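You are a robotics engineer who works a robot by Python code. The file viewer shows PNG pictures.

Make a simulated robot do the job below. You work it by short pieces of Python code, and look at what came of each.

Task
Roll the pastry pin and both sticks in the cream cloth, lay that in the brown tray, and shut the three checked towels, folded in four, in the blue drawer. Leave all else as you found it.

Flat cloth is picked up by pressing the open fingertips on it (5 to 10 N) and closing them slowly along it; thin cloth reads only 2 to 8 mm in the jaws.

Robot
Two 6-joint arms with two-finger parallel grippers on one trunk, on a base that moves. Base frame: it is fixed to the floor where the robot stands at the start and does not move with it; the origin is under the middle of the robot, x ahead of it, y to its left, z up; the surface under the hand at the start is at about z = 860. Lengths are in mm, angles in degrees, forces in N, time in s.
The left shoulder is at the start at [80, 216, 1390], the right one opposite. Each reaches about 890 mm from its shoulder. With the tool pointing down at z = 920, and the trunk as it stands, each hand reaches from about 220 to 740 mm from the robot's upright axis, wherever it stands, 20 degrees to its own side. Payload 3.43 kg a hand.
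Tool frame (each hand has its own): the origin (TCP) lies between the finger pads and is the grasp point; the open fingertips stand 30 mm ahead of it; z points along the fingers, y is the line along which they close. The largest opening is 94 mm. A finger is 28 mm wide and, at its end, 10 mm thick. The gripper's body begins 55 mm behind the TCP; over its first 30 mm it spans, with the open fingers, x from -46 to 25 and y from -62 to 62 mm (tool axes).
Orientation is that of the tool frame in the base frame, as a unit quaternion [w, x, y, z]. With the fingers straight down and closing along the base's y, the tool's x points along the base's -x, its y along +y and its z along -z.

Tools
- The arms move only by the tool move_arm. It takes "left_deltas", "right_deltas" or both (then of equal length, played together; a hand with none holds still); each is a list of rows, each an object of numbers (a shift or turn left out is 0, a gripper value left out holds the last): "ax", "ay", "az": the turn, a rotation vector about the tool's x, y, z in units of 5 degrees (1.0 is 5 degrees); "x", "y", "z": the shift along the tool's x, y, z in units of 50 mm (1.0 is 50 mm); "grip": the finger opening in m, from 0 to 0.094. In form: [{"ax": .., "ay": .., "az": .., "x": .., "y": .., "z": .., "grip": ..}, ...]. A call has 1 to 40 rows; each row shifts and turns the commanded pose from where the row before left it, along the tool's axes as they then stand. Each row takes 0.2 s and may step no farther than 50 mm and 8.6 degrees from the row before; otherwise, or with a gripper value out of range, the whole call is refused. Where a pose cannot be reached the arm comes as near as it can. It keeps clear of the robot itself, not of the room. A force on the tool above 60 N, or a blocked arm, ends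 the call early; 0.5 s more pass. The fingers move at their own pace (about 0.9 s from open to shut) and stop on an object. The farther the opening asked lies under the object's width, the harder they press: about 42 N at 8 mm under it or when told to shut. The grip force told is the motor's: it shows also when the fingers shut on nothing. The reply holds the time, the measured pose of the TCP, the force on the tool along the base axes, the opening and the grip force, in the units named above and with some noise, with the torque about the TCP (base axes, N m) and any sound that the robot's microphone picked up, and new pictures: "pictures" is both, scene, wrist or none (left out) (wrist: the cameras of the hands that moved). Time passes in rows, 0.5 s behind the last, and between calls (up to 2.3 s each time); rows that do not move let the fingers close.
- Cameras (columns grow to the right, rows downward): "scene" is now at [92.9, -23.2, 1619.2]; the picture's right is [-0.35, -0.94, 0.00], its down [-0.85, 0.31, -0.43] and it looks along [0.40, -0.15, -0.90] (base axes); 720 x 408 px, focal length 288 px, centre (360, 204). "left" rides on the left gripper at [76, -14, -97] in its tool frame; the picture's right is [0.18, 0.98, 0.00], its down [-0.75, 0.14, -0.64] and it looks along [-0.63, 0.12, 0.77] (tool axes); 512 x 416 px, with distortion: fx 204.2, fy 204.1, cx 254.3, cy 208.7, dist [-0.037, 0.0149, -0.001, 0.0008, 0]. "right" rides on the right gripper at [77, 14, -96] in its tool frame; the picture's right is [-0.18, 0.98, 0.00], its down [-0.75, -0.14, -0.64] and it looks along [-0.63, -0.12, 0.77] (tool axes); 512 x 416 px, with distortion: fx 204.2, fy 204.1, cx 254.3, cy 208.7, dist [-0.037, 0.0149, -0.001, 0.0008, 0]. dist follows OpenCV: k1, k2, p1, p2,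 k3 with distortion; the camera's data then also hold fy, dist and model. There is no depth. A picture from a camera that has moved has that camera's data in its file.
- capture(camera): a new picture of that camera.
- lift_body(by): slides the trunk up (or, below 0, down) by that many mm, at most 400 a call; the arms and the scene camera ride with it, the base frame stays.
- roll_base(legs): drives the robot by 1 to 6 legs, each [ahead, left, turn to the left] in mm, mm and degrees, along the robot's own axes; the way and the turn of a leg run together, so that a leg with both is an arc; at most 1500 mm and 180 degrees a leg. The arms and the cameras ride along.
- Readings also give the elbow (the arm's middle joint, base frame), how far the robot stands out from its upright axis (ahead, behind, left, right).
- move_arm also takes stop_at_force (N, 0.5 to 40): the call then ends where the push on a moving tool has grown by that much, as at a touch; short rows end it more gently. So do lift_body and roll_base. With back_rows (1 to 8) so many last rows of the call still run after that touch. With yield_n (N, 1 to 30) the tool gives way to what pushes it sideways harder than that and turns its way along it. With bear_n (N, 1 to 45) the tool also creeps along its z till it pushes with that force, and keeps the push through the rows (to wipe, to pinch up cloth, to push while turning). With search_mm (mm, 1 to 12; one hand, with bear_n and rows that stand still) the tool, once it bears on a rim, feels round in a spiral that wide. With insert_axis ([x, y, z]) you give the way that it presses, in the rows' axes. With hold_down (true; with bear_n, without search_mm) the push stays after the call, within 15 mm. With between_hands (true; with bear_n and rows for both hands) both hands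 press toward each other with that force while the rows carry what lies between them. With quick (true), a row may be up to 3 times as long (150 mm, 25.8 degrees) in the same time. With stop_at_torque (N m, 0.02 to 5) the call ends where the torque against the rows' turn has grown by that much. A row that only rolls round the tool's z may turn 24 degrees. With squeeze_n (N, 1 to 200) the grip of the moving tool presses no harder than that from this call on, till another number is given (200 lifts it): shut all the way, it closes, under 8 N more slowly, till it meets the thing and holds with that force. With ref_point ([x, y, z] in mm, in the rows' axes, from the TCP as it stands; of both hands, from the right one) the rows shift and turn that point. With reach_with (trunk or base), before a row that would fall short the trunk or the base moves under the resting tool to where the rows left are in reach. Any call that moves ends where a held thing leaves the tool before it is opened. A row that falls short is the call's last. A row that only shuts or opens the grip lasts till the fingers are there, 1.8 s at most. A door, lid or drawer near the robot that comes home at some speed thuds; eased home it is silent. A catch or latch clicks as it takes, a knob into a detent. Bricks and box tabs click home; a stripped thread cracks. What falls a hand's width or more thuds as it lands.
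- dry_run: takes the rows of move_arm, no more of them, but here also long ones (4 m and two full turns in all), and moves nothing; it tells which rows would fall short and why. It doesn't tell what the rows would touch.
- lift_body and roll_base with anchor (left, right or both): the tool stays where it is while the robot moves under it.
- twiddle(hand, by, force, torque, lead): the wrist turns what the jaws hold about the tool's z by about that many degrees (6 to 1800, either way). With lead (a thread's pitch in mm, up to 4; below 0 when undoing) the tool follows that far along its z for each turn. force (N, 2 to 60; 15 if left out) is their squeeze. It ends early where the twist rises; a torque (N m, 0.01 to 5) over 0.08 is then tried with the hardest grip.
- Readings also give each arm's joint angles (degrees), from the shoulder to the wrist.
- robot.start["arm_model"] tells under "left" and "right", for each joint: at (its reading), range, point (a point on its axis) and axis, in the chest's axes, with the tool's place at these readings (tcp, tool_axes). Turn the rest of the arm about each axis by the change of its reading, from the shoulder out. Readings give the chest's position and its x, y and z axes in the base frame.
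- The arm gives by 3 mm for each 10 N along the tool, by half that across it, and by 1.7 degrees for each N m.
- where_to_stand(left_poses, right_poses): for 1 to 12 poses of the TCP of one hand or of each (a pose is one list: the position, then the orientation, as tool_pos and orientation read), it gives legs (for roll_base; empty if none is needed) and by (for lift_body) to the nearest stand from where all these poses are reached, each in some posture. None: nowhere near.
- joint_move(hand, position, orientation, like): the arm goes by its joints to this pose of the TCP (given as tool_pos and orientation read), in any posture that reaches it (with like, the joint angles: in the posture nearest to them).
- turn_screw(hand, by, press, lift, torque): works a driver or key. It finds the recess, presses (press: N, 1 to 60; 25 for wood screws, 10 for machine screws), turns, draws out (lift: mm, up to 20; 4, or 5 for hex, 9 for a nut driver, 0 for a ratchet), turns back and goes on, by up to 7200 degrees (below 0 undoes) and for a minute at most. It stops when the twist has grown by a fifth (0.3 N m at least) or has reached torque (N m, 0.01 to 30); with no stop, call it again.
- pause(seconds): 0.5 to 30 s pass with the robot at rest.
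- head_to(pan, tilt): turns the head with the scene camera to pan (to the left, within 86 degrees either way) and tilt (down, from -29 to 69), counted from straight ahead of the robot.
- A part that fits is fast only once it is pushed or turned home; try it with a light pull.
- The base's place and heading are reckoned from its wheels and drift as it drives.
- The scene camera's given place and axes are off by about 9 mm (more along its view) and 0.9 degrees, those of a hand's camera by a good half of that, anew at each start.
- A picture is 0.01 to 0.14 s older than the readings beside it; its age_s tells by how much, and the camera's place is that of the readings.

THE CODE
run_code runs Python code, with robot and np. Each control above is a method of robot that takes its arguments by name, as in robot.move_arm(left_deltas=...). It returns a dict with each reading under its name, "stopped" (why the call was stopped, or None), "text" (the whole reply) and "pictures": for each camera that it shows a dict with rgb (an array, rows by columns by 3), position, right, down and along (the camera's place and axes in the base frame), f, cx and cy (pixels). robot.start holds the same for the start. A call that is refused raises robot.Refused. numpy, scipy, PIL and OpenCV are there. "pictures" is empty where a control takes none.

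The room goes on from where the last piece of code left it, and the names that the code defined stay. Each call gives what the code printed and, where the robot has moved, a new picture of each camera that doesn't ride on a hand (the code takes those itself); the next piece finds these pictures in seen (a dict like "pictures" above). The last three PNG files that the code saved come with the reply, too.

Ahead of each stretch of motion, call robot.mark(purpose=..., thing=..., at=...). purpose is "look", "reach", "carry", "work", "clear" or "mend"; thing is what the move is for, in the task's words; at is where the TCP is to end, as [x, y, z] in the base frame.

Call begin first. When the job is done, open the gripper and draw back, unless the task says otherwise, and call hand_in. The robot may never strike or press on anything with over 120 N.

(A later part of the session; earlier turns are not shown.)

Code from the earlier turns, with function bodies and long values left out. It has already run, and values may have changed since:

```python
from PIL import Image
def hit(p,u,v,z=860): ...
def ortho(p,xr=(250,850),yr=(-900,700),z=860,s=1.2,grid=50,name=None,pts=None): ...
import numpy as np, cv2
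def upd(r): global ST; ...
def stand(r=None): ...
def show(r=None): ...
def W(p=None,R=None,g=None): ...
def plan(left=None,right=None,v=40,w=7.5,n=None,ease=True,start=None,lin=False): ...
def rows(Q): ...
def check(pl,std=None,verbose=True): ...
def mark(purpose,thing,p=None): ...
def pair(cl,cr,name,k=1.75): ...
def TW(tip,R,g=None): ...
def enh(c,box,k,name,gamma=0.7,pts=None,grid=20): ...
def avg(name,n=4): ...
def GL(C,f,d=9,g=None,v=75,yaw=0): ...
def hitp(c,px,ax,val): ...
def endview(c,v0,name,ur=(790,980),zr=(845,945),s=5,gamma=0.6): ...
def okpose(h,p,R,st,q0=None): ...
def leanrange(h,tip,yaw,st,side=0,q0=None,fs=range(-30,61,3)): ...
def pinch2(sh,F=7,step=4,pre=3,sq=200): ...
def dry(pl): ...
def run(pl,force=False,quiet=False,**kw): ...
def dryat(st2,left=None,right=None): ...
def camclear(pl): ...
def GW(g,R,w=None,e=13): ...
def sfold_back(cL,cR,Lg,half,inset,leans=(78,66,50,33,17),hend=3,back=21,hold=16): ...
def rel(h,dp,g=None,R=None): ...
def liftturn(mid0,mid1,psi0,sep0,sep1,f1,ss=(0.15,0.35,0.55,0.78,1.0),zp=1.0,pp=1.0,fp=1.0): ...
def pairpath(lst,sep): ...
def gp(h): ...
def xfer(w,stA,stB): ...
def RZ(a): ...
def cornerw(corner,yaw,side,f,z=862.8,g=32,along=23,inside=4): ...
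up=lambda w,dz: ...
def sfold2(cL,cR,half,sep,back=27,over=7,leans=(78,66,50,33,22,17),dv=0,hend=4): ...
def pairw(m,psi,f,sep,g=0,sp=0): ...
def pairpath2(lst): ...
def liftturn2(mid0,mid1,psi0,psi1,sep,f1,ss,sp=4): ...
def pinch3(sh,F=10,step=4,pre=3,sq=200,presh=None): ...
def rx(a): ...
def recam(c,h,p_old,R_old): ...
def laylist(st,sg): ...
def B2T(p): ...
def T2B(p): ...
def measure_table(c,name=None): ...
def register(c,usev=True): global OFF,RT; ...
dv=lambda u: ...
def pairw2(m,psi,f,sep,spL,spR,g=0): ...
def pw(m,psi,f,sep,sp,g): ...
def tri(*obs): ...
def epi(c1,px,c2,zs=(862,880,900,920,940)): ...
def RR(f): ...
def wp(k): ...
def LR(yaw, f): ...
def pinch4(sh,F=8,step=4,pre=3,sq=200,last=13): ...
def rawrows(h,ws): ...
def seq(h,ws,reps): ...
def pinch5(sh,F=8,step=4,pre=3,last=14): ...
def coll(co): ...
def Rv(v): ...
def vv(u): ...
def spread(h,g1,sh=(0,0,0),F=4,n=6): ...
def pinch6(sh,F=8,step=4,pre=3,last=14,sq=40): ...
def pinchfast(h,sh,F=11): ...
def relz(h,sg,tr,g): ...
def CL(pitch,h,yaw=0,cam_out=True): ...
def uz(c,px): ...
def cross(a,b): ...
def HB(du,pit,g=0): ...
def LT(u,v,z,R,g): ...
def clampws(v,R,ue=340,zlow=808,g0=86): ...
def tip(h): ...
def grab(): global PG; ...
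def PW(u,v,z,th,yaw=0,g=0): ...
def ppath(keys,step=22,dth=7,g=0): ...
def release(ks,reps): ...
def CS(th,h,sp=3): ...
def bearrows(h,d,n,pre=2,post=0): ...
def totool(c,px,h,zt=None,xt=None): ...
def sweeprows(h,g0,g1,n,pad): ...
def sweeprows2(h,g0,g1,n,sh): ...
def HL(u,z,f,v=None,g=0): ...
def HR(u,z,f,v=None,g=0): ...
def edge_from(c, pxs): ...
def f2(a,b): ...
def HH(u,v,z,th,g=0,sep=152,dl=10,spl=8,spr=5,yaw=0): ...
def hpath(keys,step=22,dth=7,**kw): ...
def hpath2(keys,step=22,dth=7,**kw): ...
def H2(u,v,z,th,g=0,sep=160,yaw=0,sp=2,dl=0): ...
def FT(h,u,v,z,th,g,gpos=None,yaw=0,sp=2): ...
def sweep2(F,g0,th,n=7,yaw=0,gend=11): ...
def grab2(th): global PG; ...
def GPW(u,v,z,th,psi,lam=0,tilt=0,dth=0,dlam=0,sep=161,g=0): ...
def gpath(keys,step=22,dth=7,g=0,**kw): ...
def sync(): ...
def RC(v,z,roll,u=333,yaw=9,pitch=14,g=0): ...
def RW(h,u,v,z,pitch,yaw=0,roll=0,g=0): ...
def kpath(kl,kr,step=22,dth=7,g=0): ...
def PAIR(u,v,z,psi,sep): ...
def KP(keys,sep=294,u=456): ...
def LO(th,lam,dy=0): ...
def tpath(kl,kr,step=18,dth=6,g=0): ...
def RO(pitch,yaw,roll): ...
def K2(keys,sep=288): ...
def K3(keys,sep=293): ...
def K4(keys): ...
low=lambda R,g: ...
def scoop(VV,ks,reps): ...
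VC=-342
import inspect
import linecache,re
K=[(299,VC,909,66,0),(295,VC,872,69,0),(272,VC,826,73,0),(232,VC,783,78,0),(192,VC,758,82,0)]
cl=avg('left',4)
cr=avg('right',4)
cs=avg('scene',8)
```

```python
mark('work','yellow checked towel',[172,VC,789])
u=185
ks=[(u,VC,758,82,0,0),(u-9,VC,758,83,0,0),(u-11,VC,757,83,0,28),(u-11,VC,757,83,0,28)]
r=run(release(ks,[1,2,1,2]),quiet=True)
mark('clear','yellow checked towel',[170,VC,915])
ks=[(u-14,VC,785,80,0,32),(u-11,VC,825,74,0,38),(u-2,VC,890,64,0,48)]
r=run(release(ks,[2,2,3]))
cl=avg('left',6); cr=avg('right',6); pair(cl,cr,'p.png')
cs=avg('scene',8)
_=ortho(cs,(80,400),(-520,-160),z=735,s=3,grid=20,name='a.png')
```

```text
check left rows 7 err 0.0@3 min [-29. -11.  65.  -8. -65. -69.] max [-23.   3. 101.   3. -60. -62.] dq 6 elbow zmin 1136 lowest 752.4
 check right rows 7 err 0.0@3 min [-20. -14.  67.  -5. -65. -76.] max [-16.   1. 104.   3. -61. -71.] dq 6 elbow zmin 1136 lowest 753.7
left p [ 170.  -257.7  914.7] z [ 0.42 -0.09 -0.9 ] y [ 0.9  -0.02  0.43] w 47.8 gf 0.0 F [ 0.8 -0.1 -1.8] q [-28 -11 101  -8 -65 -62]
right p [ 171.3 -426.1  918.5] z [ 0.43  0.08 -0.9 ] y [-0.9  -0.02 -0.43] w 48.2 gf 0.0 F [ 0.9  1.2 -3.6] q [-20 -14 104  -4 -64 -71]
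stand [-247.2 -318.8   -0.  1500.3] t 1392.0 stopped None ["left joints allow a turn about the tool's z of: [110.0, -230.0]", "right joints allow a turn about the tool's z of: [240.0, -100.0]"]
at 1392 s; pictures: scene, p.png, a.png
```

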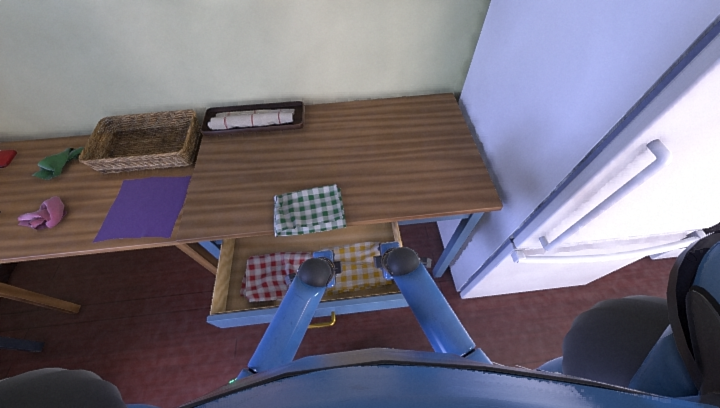

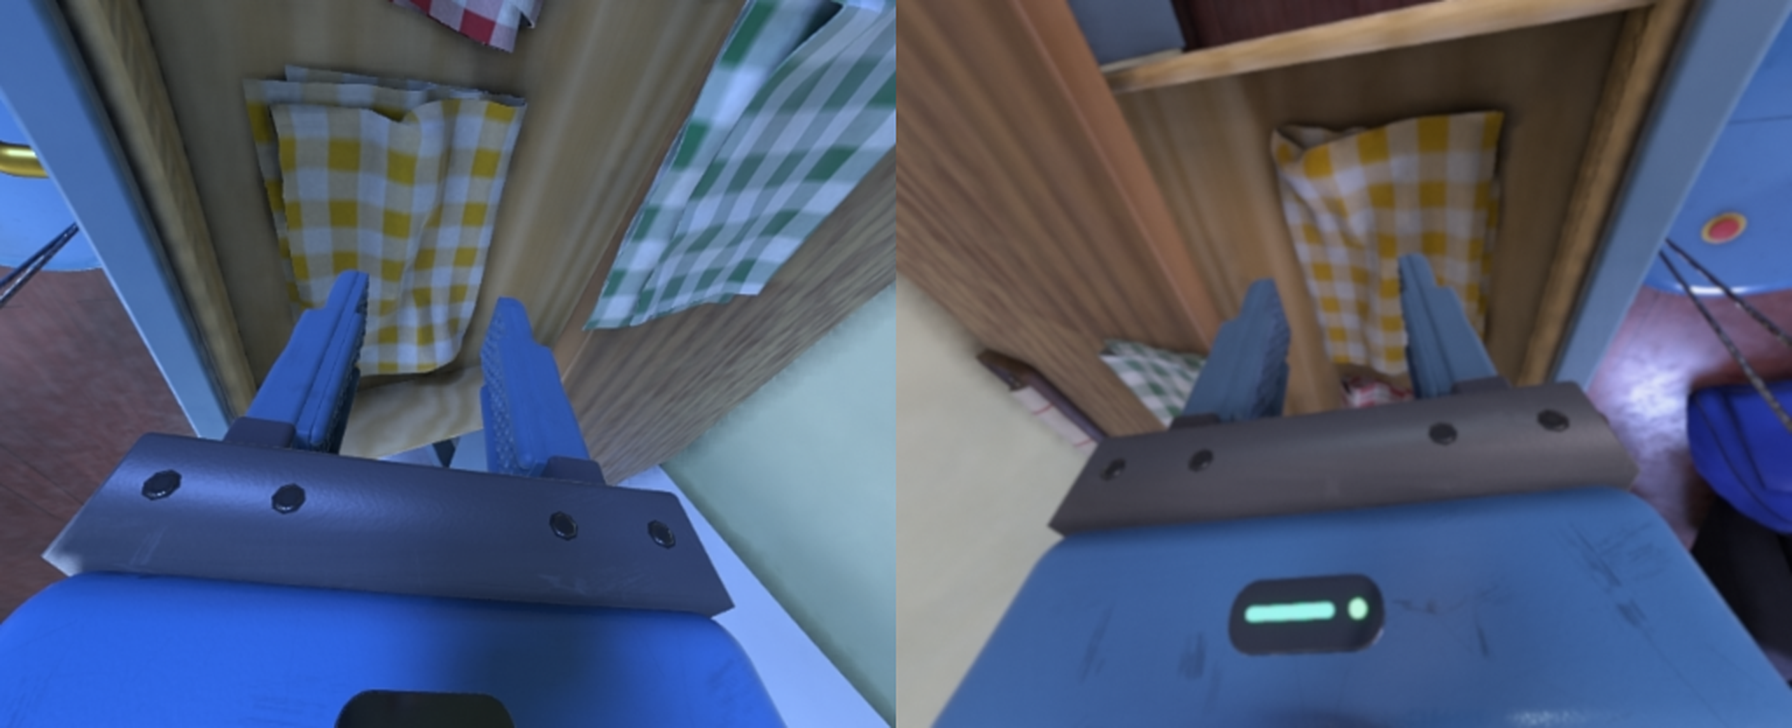

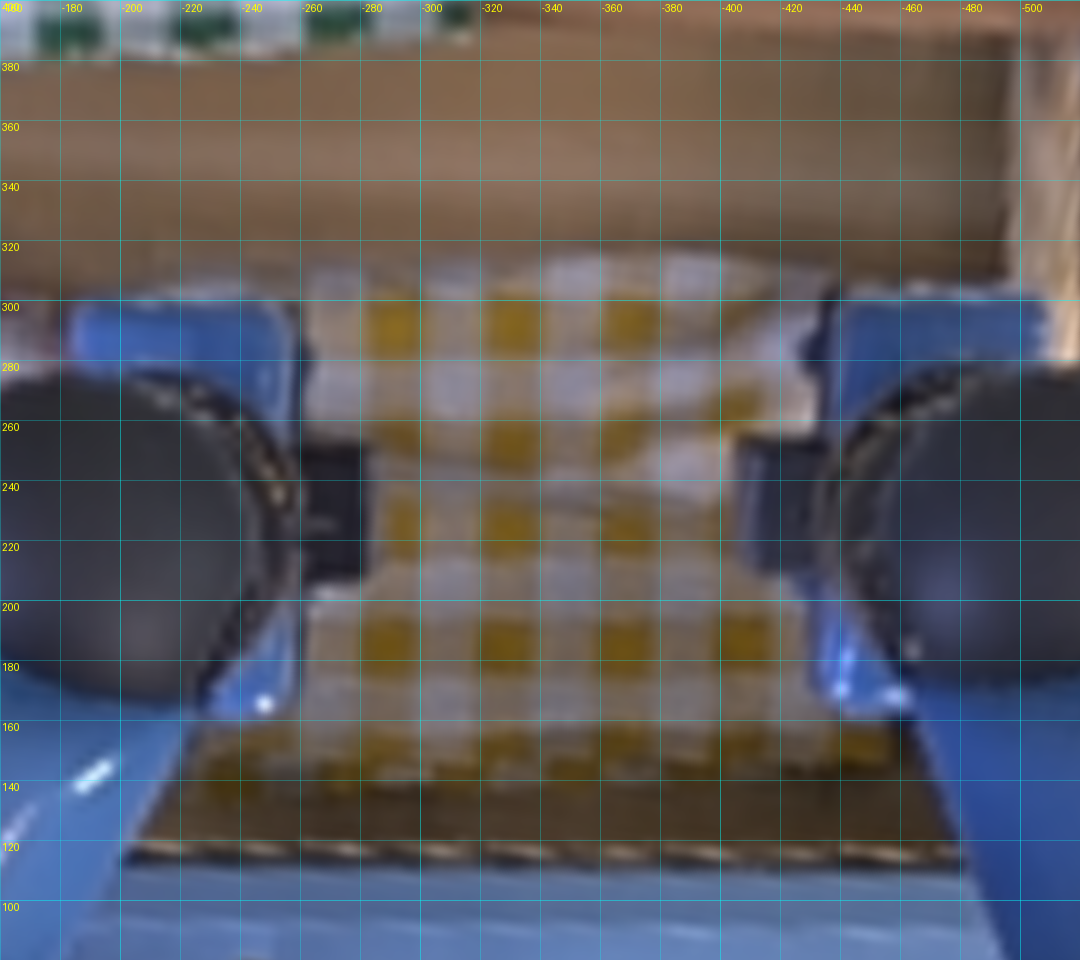

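```python
_=ortho(cl,(100,340),(-500,-160),z=736,s=3.2,grid=20,name='a.png')
_=ortho(cr,(100,340),(-520,-180),z=736,s=3.2,grid=20,name='b.png')
for n,p in (('bottom corner',(287,67)),('layer3',(245,79)),('top',(270,104)),('fold',(526,100))): print(n,hit(cl,p[0]/1.75,p[1]/1.75,735).round())
for n,p in (('front right',(1502,112)),('fold right',(1272,130))): print(n,hit(cr,(p[0]-896)/1.75,p[1]/1.75,737).round())
```

```text
bottom corner [ 157. -210.  735.]
layer3 [ 135. -218.  735.]
top [ 146. -228.  735.]
fold [ 312. -210.  735.]
front right [ 145. -452.  737.]
fold right [ 308. -454.  737.]
at 1392 s; pictures: a.png, b.png
```

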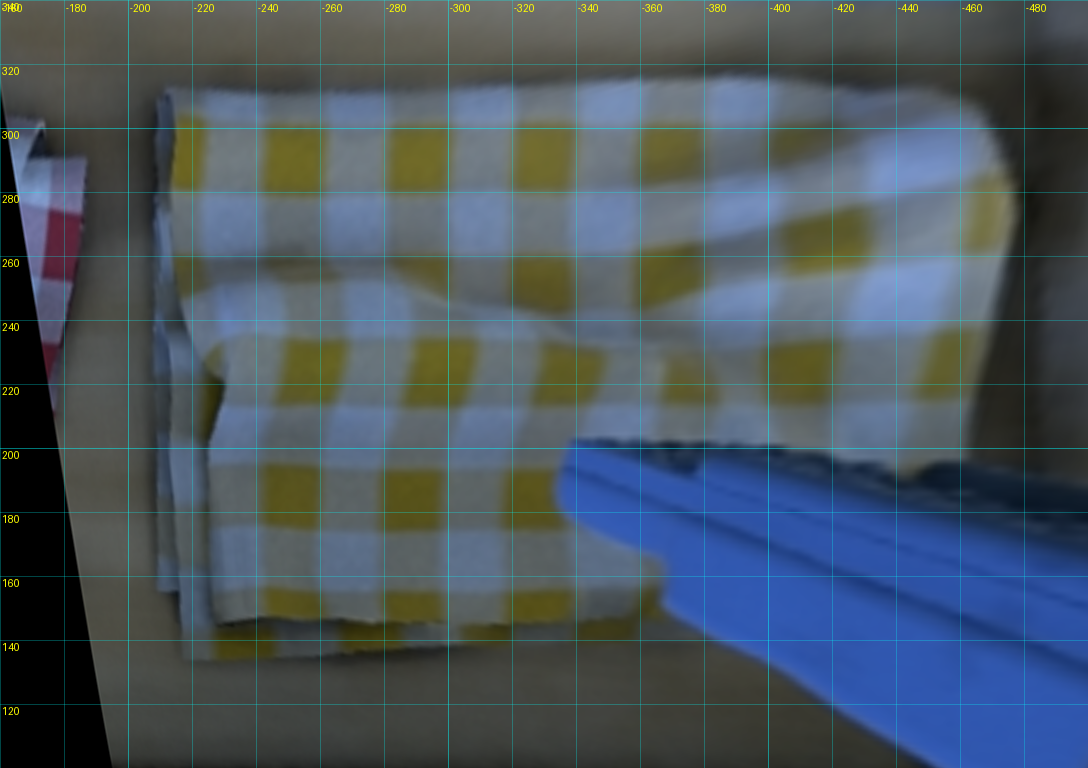

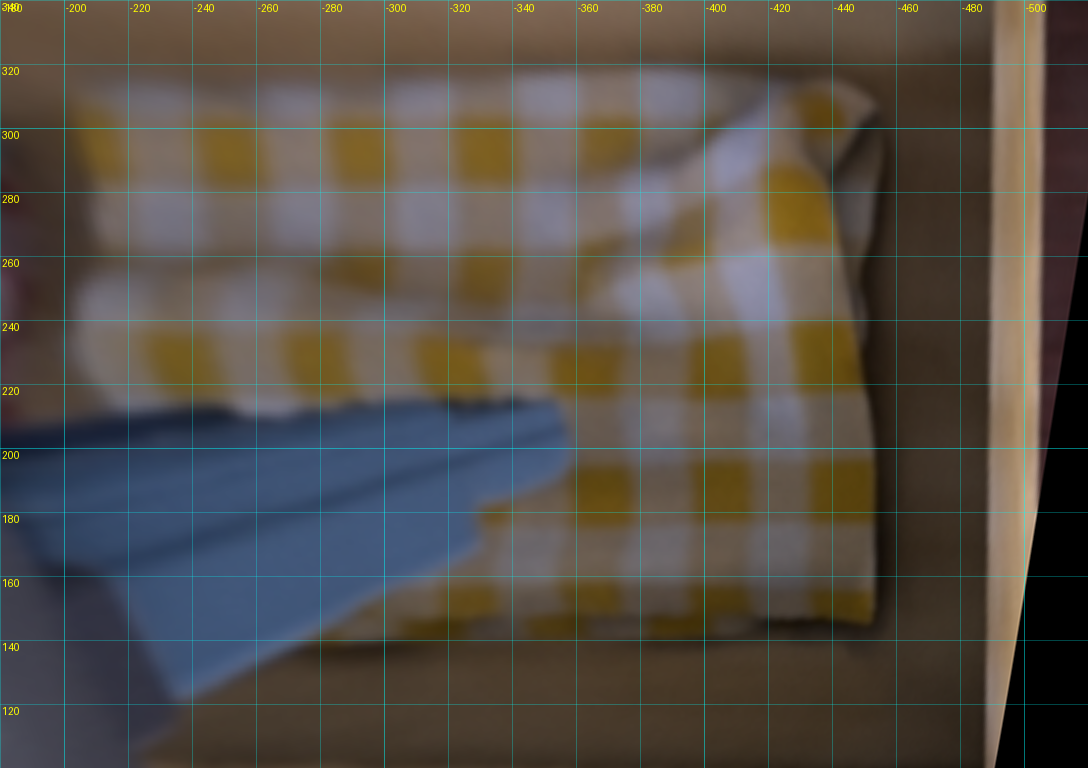

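```python
_=ortho(cs,(280,540),(-360,-40),z=862,s=3.2,grid=20,name='a.png')
_=enh(cl,(320,0,512,210),5,'b.png',0.9,grid=20)
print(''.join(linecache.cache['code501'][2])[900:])
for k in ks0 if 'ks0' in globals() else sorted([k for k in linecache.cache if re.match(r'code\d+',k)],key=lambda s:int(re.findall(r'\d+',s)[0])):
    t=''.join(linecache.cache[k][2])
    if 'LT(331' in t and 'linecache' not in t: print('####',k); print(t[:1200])
```

```text
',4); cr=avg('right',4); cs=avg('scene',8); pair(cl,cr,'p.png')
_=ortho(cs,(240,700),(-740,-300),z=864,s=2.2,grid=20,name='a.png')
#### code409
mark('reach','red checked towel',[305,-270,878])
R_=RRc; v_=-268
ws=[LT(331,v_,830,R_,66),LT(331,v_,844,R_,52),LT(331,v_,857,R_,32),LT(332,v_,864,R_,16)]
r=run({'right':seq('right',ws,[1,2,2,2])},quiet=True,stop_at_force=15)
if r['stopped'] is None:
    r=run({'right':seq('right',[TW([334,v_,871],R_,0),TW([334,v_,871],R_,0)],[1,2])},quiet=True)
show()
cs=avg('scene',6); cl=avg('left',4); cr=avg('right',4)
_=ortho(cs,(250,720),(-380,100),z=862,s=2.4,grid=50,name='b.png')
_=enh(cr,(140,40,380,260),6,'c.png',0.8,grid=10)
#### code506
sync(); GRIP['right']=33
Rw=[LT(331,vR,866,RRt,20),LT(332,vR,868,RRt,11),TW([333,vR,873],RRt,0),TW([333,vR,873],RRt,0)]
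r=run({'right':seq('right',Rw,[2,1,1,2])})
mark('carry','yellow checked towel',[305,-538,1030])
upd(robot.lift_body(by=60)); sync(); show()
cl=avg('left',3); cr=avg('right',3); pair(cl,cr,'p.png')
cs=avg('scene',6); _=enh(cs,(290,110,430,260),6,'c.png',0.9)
at 1392 s; pictures: a.png, b.png
```

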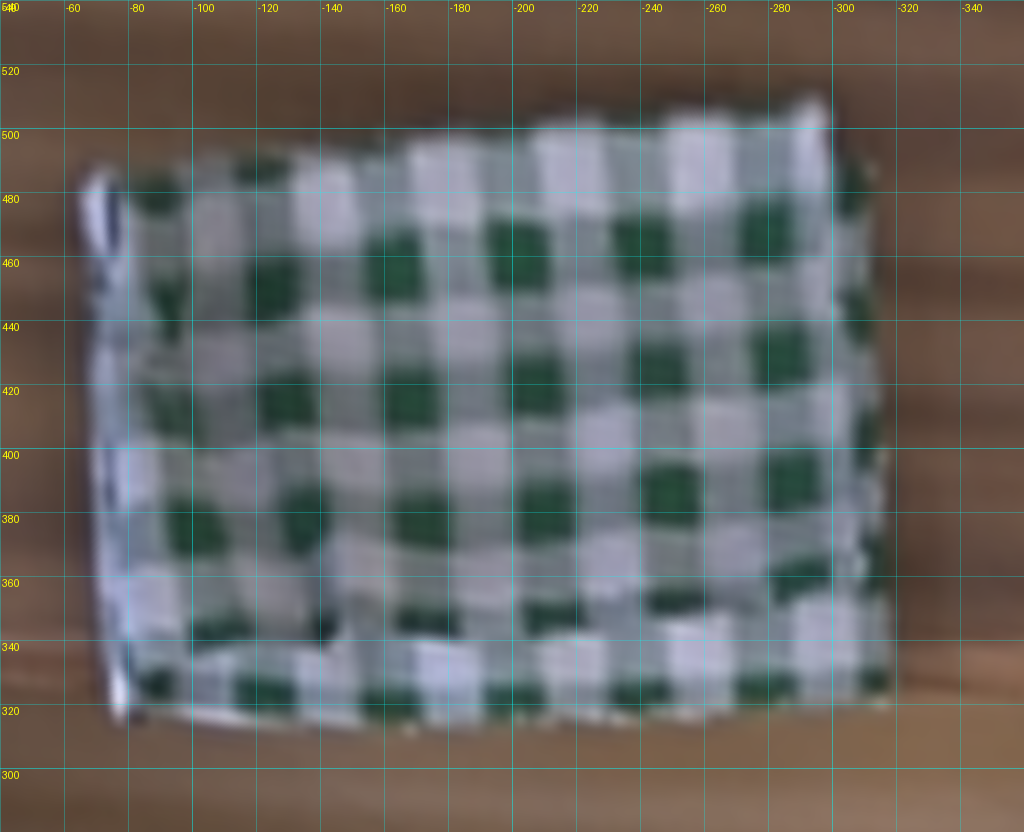

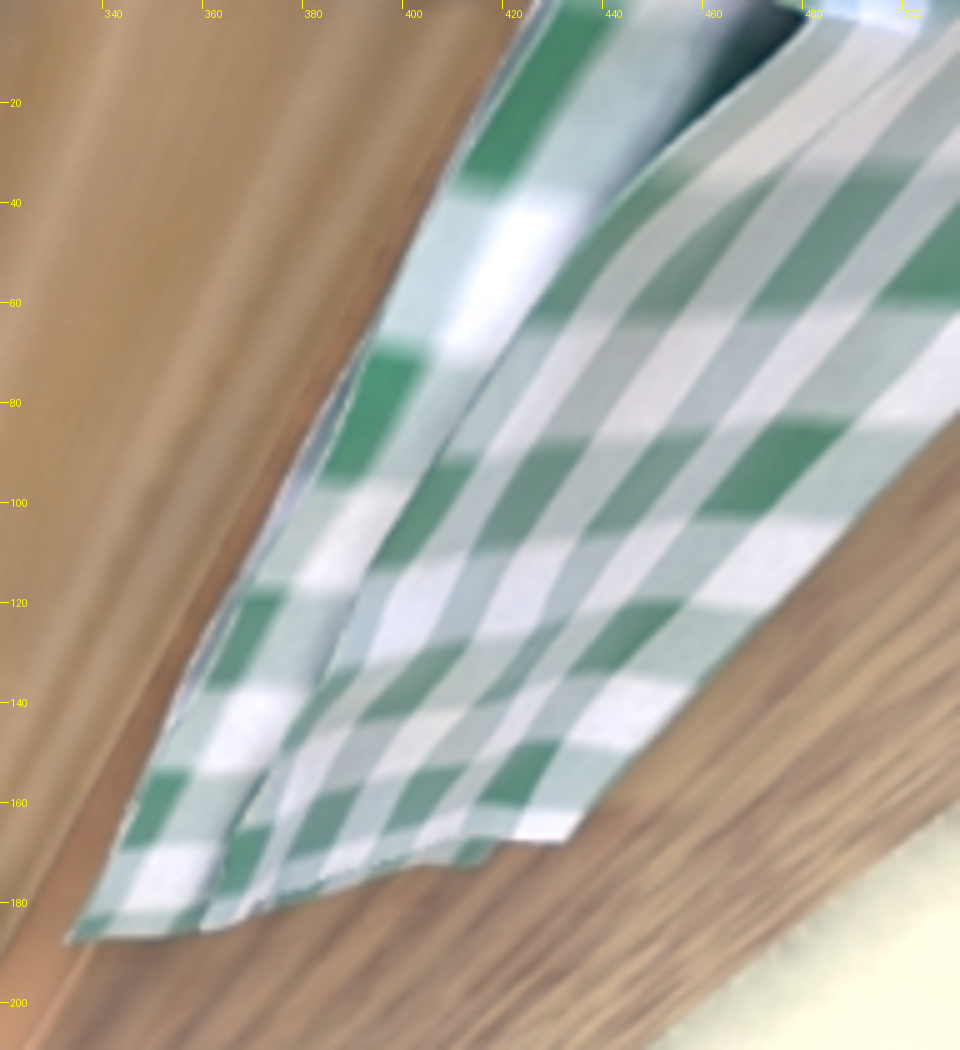

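```python
RL=CL(14,'left',-5); RRt=CL(14,'right',5); RRs={'left':RL,'right':RRt}; VV={'left':-112,'right':-278}
def ramp(h):
    s=1 if h=='left' else -1; v=VV[h]; R=RRs[h]
    return [W(np.array([250,v+s*7,874.]),R,80),LT(300,v+s*3,824,R,82),LT(331,v,826,R,70),LT(331,v,857,R,32),TW([333,v,871],R,0)]
st=stand()
for z in (1500,1450,1420,1400,1380,1345):
    print(z,dryat((st[0],st[1],st[2],z),left=ramp('left'),right=ramp('right'))[:330]); print()
```

```text
1500 right hand would fall short: row 3 (row 3: the arm is stretched; short by 9.0 mm and 0.0 degrees; the last pose is in reach with the trunk moved by -250.0 mm; with reach_with the robot looks for a place from which the rows are in reach)

1450 left hand would fall short: row 1, 2, 3, 4, 5 (row 1: the arm can't take that pose from this posture; short by 34.0 mm and 9.0 degrees; another posture of the arm reaches the last pose; with reach_with the robot looks for a place from which the rows are in reach)

1420 left hand would fall short: row 1, 2, 3, 4, 5 (row 1: the arm can't take that pose from this posture; short by 25.0 mm and 7.0 degrees; another posture of the arm reaches the last pose; with reach_with the robot looks for a place from which the rows are in reach)

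1400 left hand would fall short: row 1, 2, 3 (row 1: the arm can't take that pose from this posture; short by 15.0 mm and 4.0 degrees; another posture of the arm reaches the last pose; with reach_with the robot looks for a place from which the rows are in reach)

1380 every row is in reach

1345 every row is in reach
at 1392 s; pictures: scene
```

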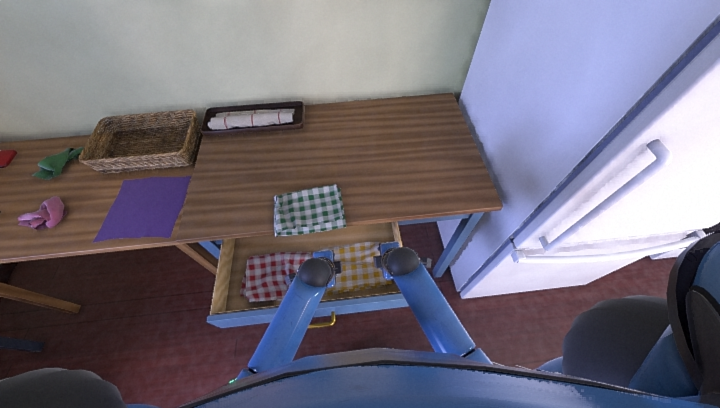

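```python
mark('reach','green checked towel',[250,-195,874])
upd(robot.lift_body(by=-140,anchor='both')); sync(); show()
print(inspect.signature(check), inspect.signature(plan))
pl=plan(left=[ramp('left')[0]],right=[ramp('right')[0]],v=22,w=6)
d=robot.dry_run(**{h+'_deltas':rows(Q)[:40] for h,Q in pl.items()}); print(d['text'][:500])
try:
    for h in pl: check(h,pl[h])
except Exception as e: print(e)
```

```text
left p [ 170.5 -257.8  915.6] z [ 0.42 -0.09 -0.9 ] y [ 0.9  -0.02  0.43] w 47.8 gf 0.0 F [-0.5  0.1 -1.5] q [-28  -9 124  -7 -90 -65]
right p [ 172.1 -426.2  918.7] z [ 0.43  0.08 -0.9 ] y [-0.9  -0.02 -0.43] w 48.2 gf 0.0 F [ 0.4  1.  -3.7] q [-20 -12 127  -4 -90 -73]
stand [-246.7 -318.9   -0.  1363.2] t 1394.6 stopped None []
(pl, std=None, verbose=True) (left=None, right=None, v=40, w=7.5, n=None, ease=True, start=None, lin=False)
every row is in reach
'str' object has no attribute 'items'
at 1395 s; pictures: scene
```

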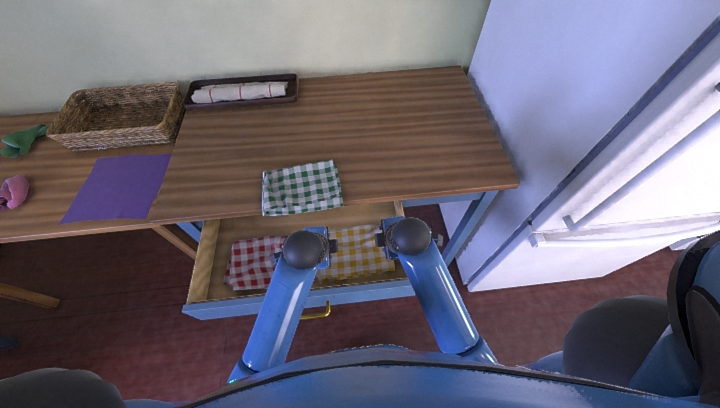

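```python
_=check(pl)
pl2=plan(left=ramp('left'),right=ramp('right'),v=18,w=6); _=check(pl2)
cs=avg('scene',8); _=ortho(cs,(280,540),(-360,-40),z=862,s=3.2,grid=20,name='a.png')
```

```text
check left rows 10 err 0.2@7 min [ -28.  -22.  101.  -10.  -90. -151.] max [  4.  -9. 124.  60. -10. -65.] dq 27 elbow zmin 1000 lowest 818.2
 check right rows 10 err 0.1@8 min [-47. -14.  87. -77. -90. -73.] max [-20.  -5. 127.  -4. -42.  -5.] dq 12 elbow zmin 999 lowest 818.2
 check left rows 18 err 0.2@15 min [ -28.  -27.   92.  -11.  -90. -151.] max [  4.  -9. 126.  59.  -9. -65.] dq 19 elbow zmin 1000 lowest 814.6
 check right rows 18 err 0.2@16 min [-49. -17.  78. -78. -90. -73.] max [-20.   3. 127.  -4. -35.  -4.] dq 10 elbow zmin 999 lowest 814.6
at 1395 s; pictures: a.png
```

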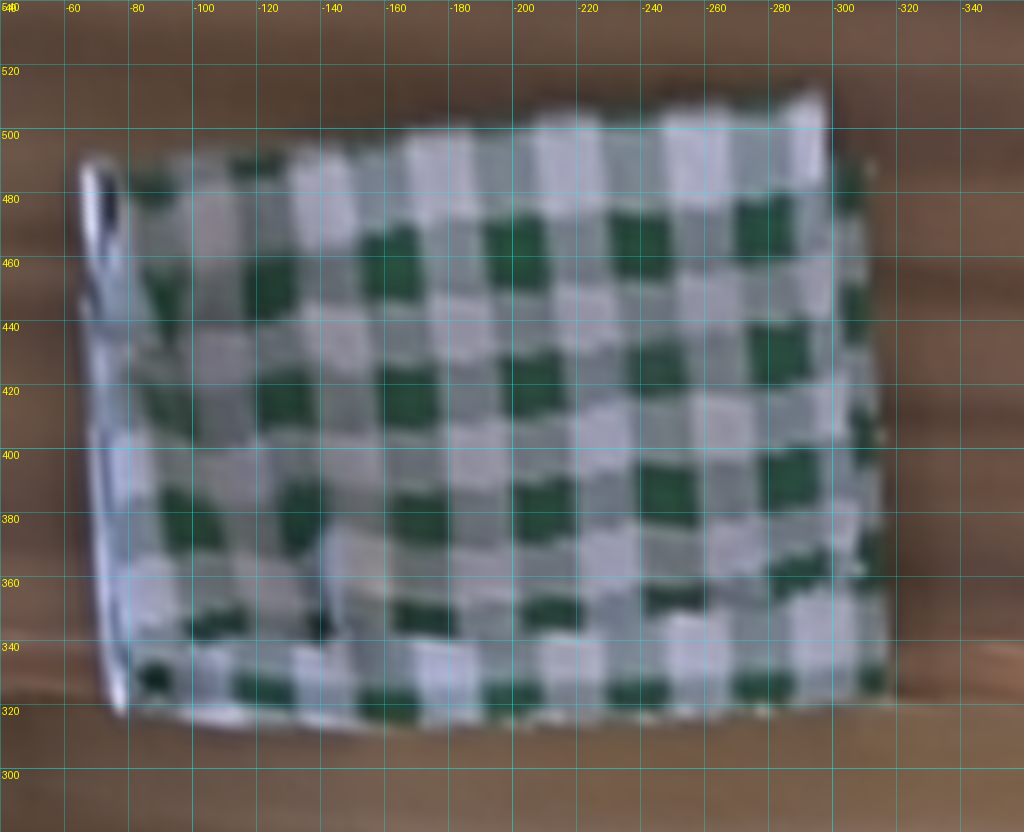

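```python
pl=plan(left=[ramp('left')[0]],right=[ramp('right')[0]],v=17,w=4.6)
r=run(pl)
cl=avg('left',8); cr=avg('right',8); pair(cl,cr,'p.png')
_=enh(cl,(170,20,320,270),4.5,'a.png',0.9,grid=10); _=enh(cr,(190,20,340,270),4.5,'b.png',0.9,grid=10)
```

```text
check left rows 13 err 0.2@12 min [ -28.  -22.  101.  -10.  -90. -152.] max [  4.  -9. 124.  60. -10. -65.] dq 25 elbow zmin 1000 lowest 818.2
 check right rows 13 err 0.0@11 min [-47. -14.  87. -77. -90. -73.] max [-20.  -5. 127.  -4. -42.  -5.] dq 10 elbow zmin 999 lowest 818.2
left p [ 250.1 -104.8  873.8] z [ 0.97 -0.08 -0.23] y [ 0.23 -0.02  0.97] w 79.7 gf 0.0 F [ 1.4 -0.3 -2.3] q [   4  -20  100   64  -10 -156]
right p [ 249.7 -284.2  872.8] z [ 0.97  0.08 -0.24] y [-0.24 -0.02 -0.97] w 80.2 gf 0.1 F [-1.9 -2.1 -5.7] q [-47  -4  87 -77 -42  -5]
stand [-246.9 -319.    -0.  1363.2] t 1397.8 stopped None ["left joints allow a turn about the tool's z of: [20.0, -330.0]", "right joints allow a turn about the tool's z of: [170.0, -160.0]"]
at 1398 s; pictures: scene, p.png, a.png, b.png
```

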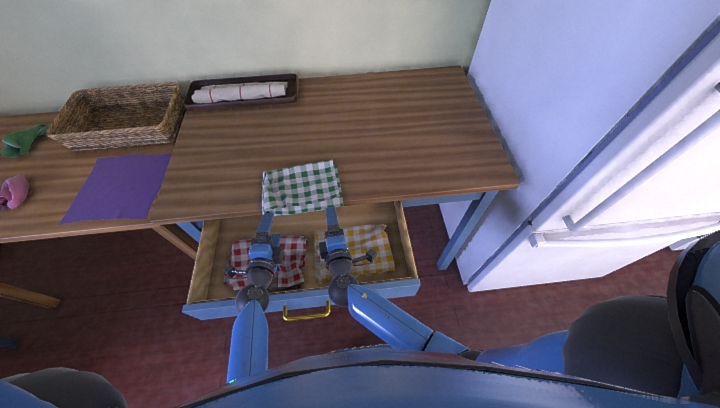

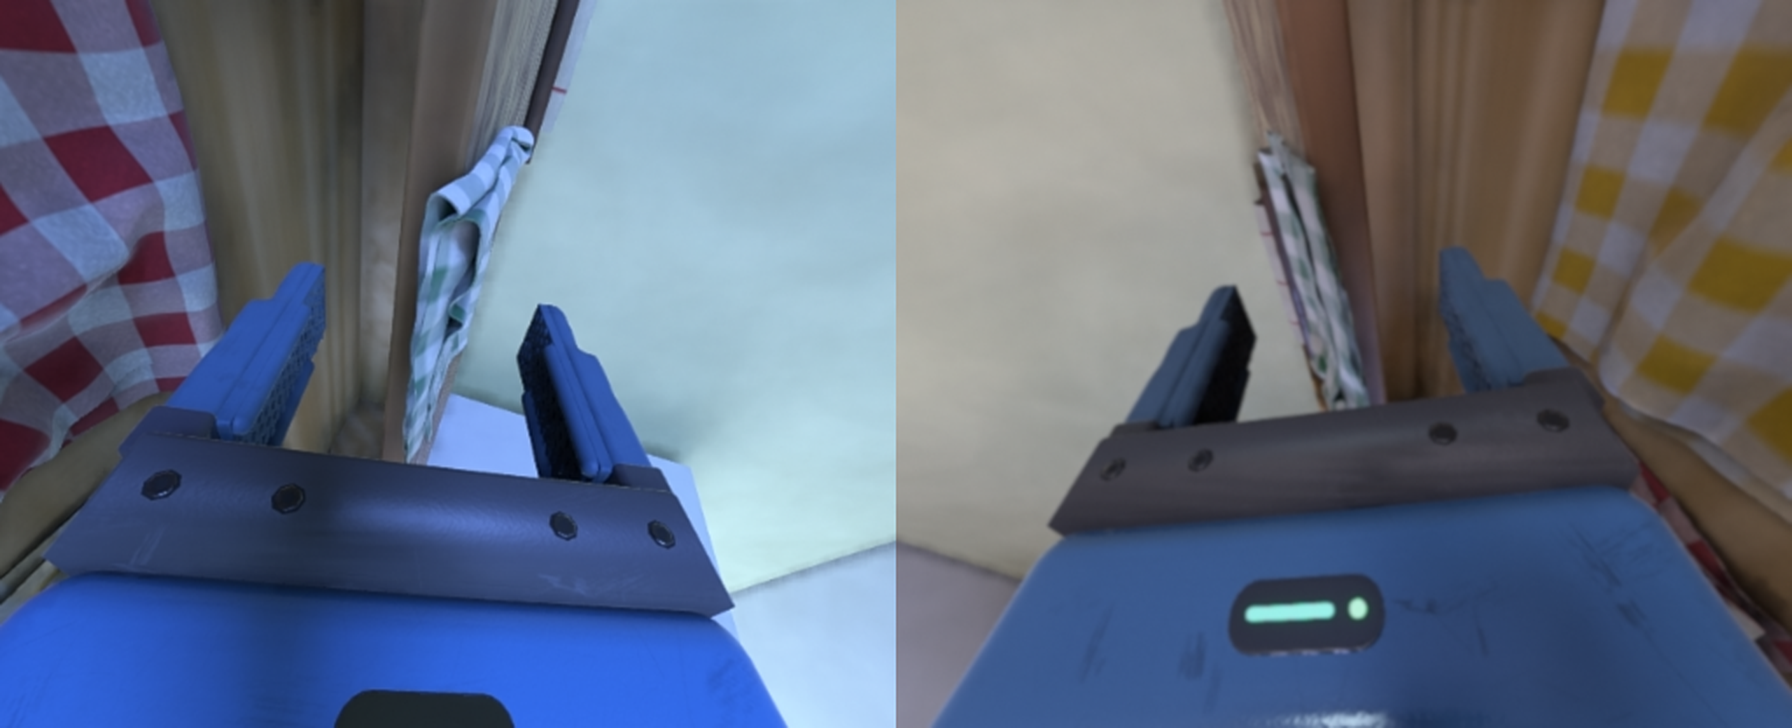

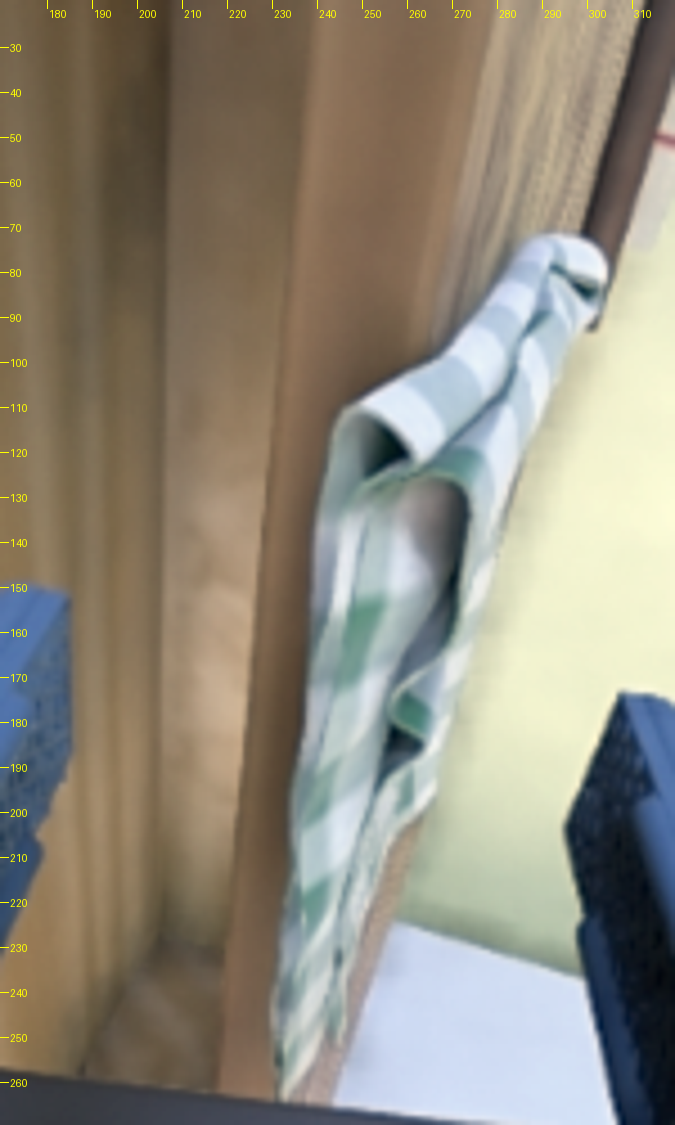

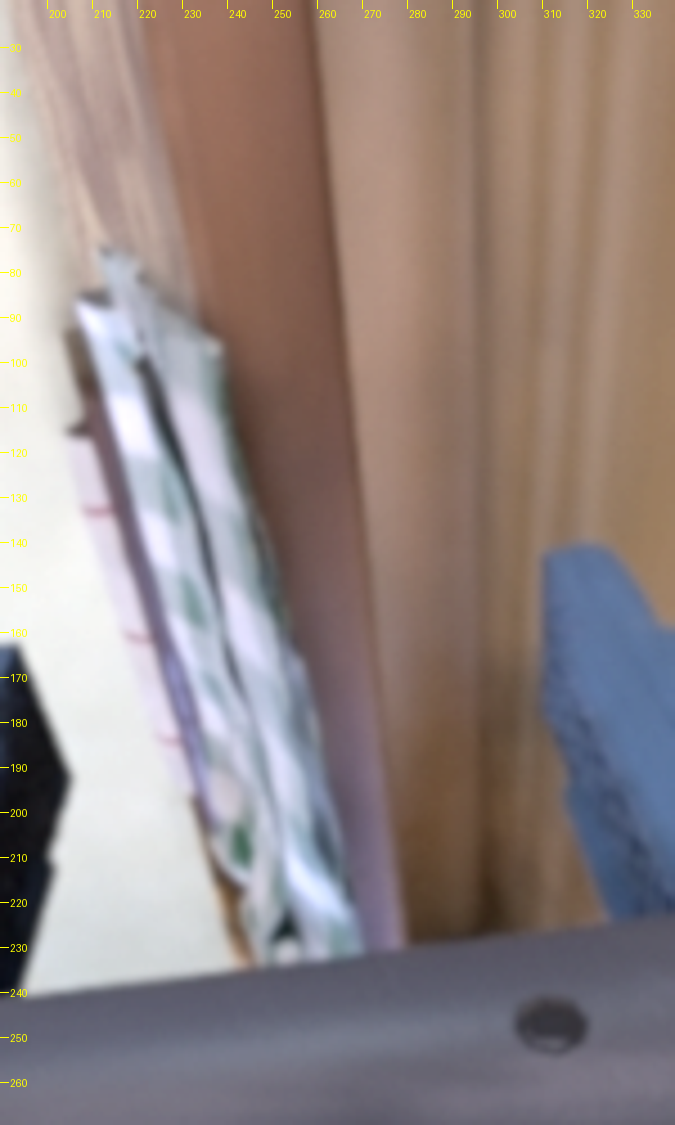

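```python
for c,px in ((cl,(245,111)),(cl,(239.5,135)),(cl,(238,160)),(cl,(246,145)),(cl,(261,122)),(cl,(273,135)),(cr,(238,96)),(cr,(243,120)),(cr,(251,145)),(cr,(222,100))):
    print(px,[hitp(c,px,0,u).round().tolist() for u in (314,320,340)])
for c,px in ((cl,(232,90)),(cl,(227,150)),(cr,(264,70)),(cr,(270,140))): print('face',hit(c,*px,832.5).round(1))
for c,px in ((cl,(266,70)),(cr,(228,60))): print('top edge',hit(c,*px,860).round(1))
cs=avg('scene',8)
print(tri((cl,(250,110)),(cs,(263,215))),tri((cr,(238,96)),(cs,(342.5,206))))
_=enh(cs,(250,150,360,260),8,'c.png',0.9,grid=10)
```

```text
(245, 111) [[314.0, -76.0, 852.0], [320.0, -79.0, 850.0], [340.0, -86.0, 846.0]]
(239.5, 135) [[314.0, -95.0, 850.0], [320.0, -98.0, 849.0], [340.0, -108.0, 844.0]]
(238, 160) [[314.0, -117.0, 851.0], [320.0, -121.0, 850.0], [340.0, -134.0, 845.0]]
(246, 145) [[314.0, -102.0, 856.0], [320.0, -105.0, 855.0], [340.0, -116.0, 851.0]]
(261, 122) [[314.0, -81.0, 865.0], [320.0, -83.0, 864.0], [340.0, -91.0, 861.0]]
(273, 135) [[314.0, -88.0, 875.0], [320.0, -91.0, 875.0], [340.0, -99.0, 873.0]]
(238, 96) [[314.0, -323.0, 861.0], [320.0, -321.0, 860.0], [340.0, -316.0, 857.0]]
(243, 120) [[314.0, -306.0, 861.0], [320.0, -303.0, 860.0], [340.0, -296.0, 857.0]]
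(251, 145) [[314.0, -284.0, 858.0], [320.0, -281.0, 857.0], [340.0, -270.0, 854.0]]
(222, 100) [[314.0, -323.0, 873.0], [320.0, -321.0, 872.0], [340.0, -316.0, 871.0]]
face [341.1 -73.  832.5]
face [ 341.4 -127.1  832.5]
face [ 341.  -329.6  832.5]
face [ 346.8 -266.7  832.5]
top edge [323.2 -50.9 860. ]
top edge [ 335.7 -342.2  860. ]
(array([323.9, -75.9, 854.8]), [2.7, 2.7]) (array([ 325.5, -317.1,  858.7]), [2.7, 2.7])
at 1398 s; pictures: c.png
```

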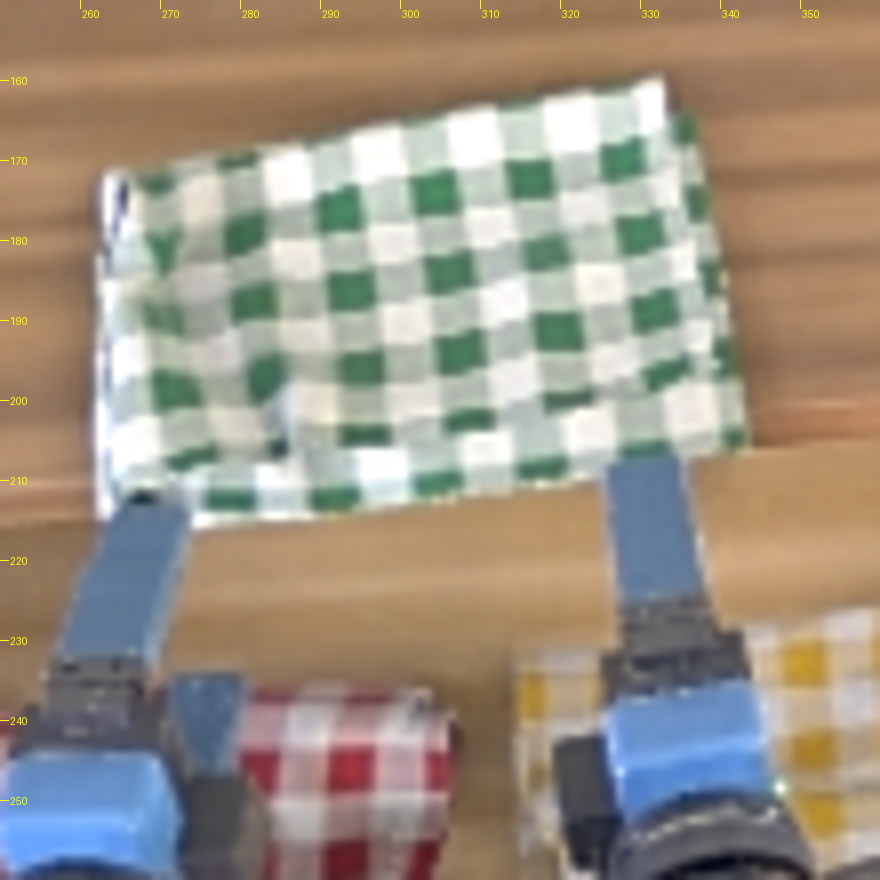

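```python
mark('reach','green checked towel',[305,-195,878])
pl=scoop(VV,[(300,826,76),(331,830,66),(331,844,52),(331,857,34)],[2,2,1,2])
r=run(pl,stop_at_force=15)
cl=avg('left',8); cr=avg('right',8); pair(cl,cr,'p.png')
_=enh(cl,(185,90,305,260),6,'a.png',0.9,grid=10); _=enh(cr,(205,80,325,240),6,'b.png',0.9,grid=10)
```

```text
check left rows 7 err 0.2@7 min [   2.  -20.   92.   42.  -11. -156.] max [   4.  -11.  100.   64.   -9. -134.] dq 6 elbow zmin 1000 lowest 816.3
 check right rows 7 err 0.1@5 min [-47.  -4.  78. -78. -42.  -8.] max [-40.   3.  87. -75. -35.  -5.] dq 2 elbow zmin 999 lowest 816.3
left p [ 306.3 -109.3  879.6] z [ 0.97 -0.09 -0.24] y [ 0.24 -0.02  0.97] w 33.6 gf 0.1 F [ 0.7 -0.4 -3.7] q [   2  -12   95   42  -11 -134]
right p [ 306.2 -280.1  881. ] z [ 0.96  0.09 -0.25] y [-0.25 -0.02 -0.97] w 33.8 gf 0.0 F [-1.3  0.9 -6.1] q [-41   2  82 -74 -36 -10]
stand [-246.6 -318.8   -0.  1363.2] t 1401.2 stopped None ["left joints allow a turn about the tool's z of: [40.0, -300.0]", "right joints allow a turn about the tool's z of: [180.0, -160.0]"]
at 1401 s; pictures: scene, p.png, a.png, b.png
```

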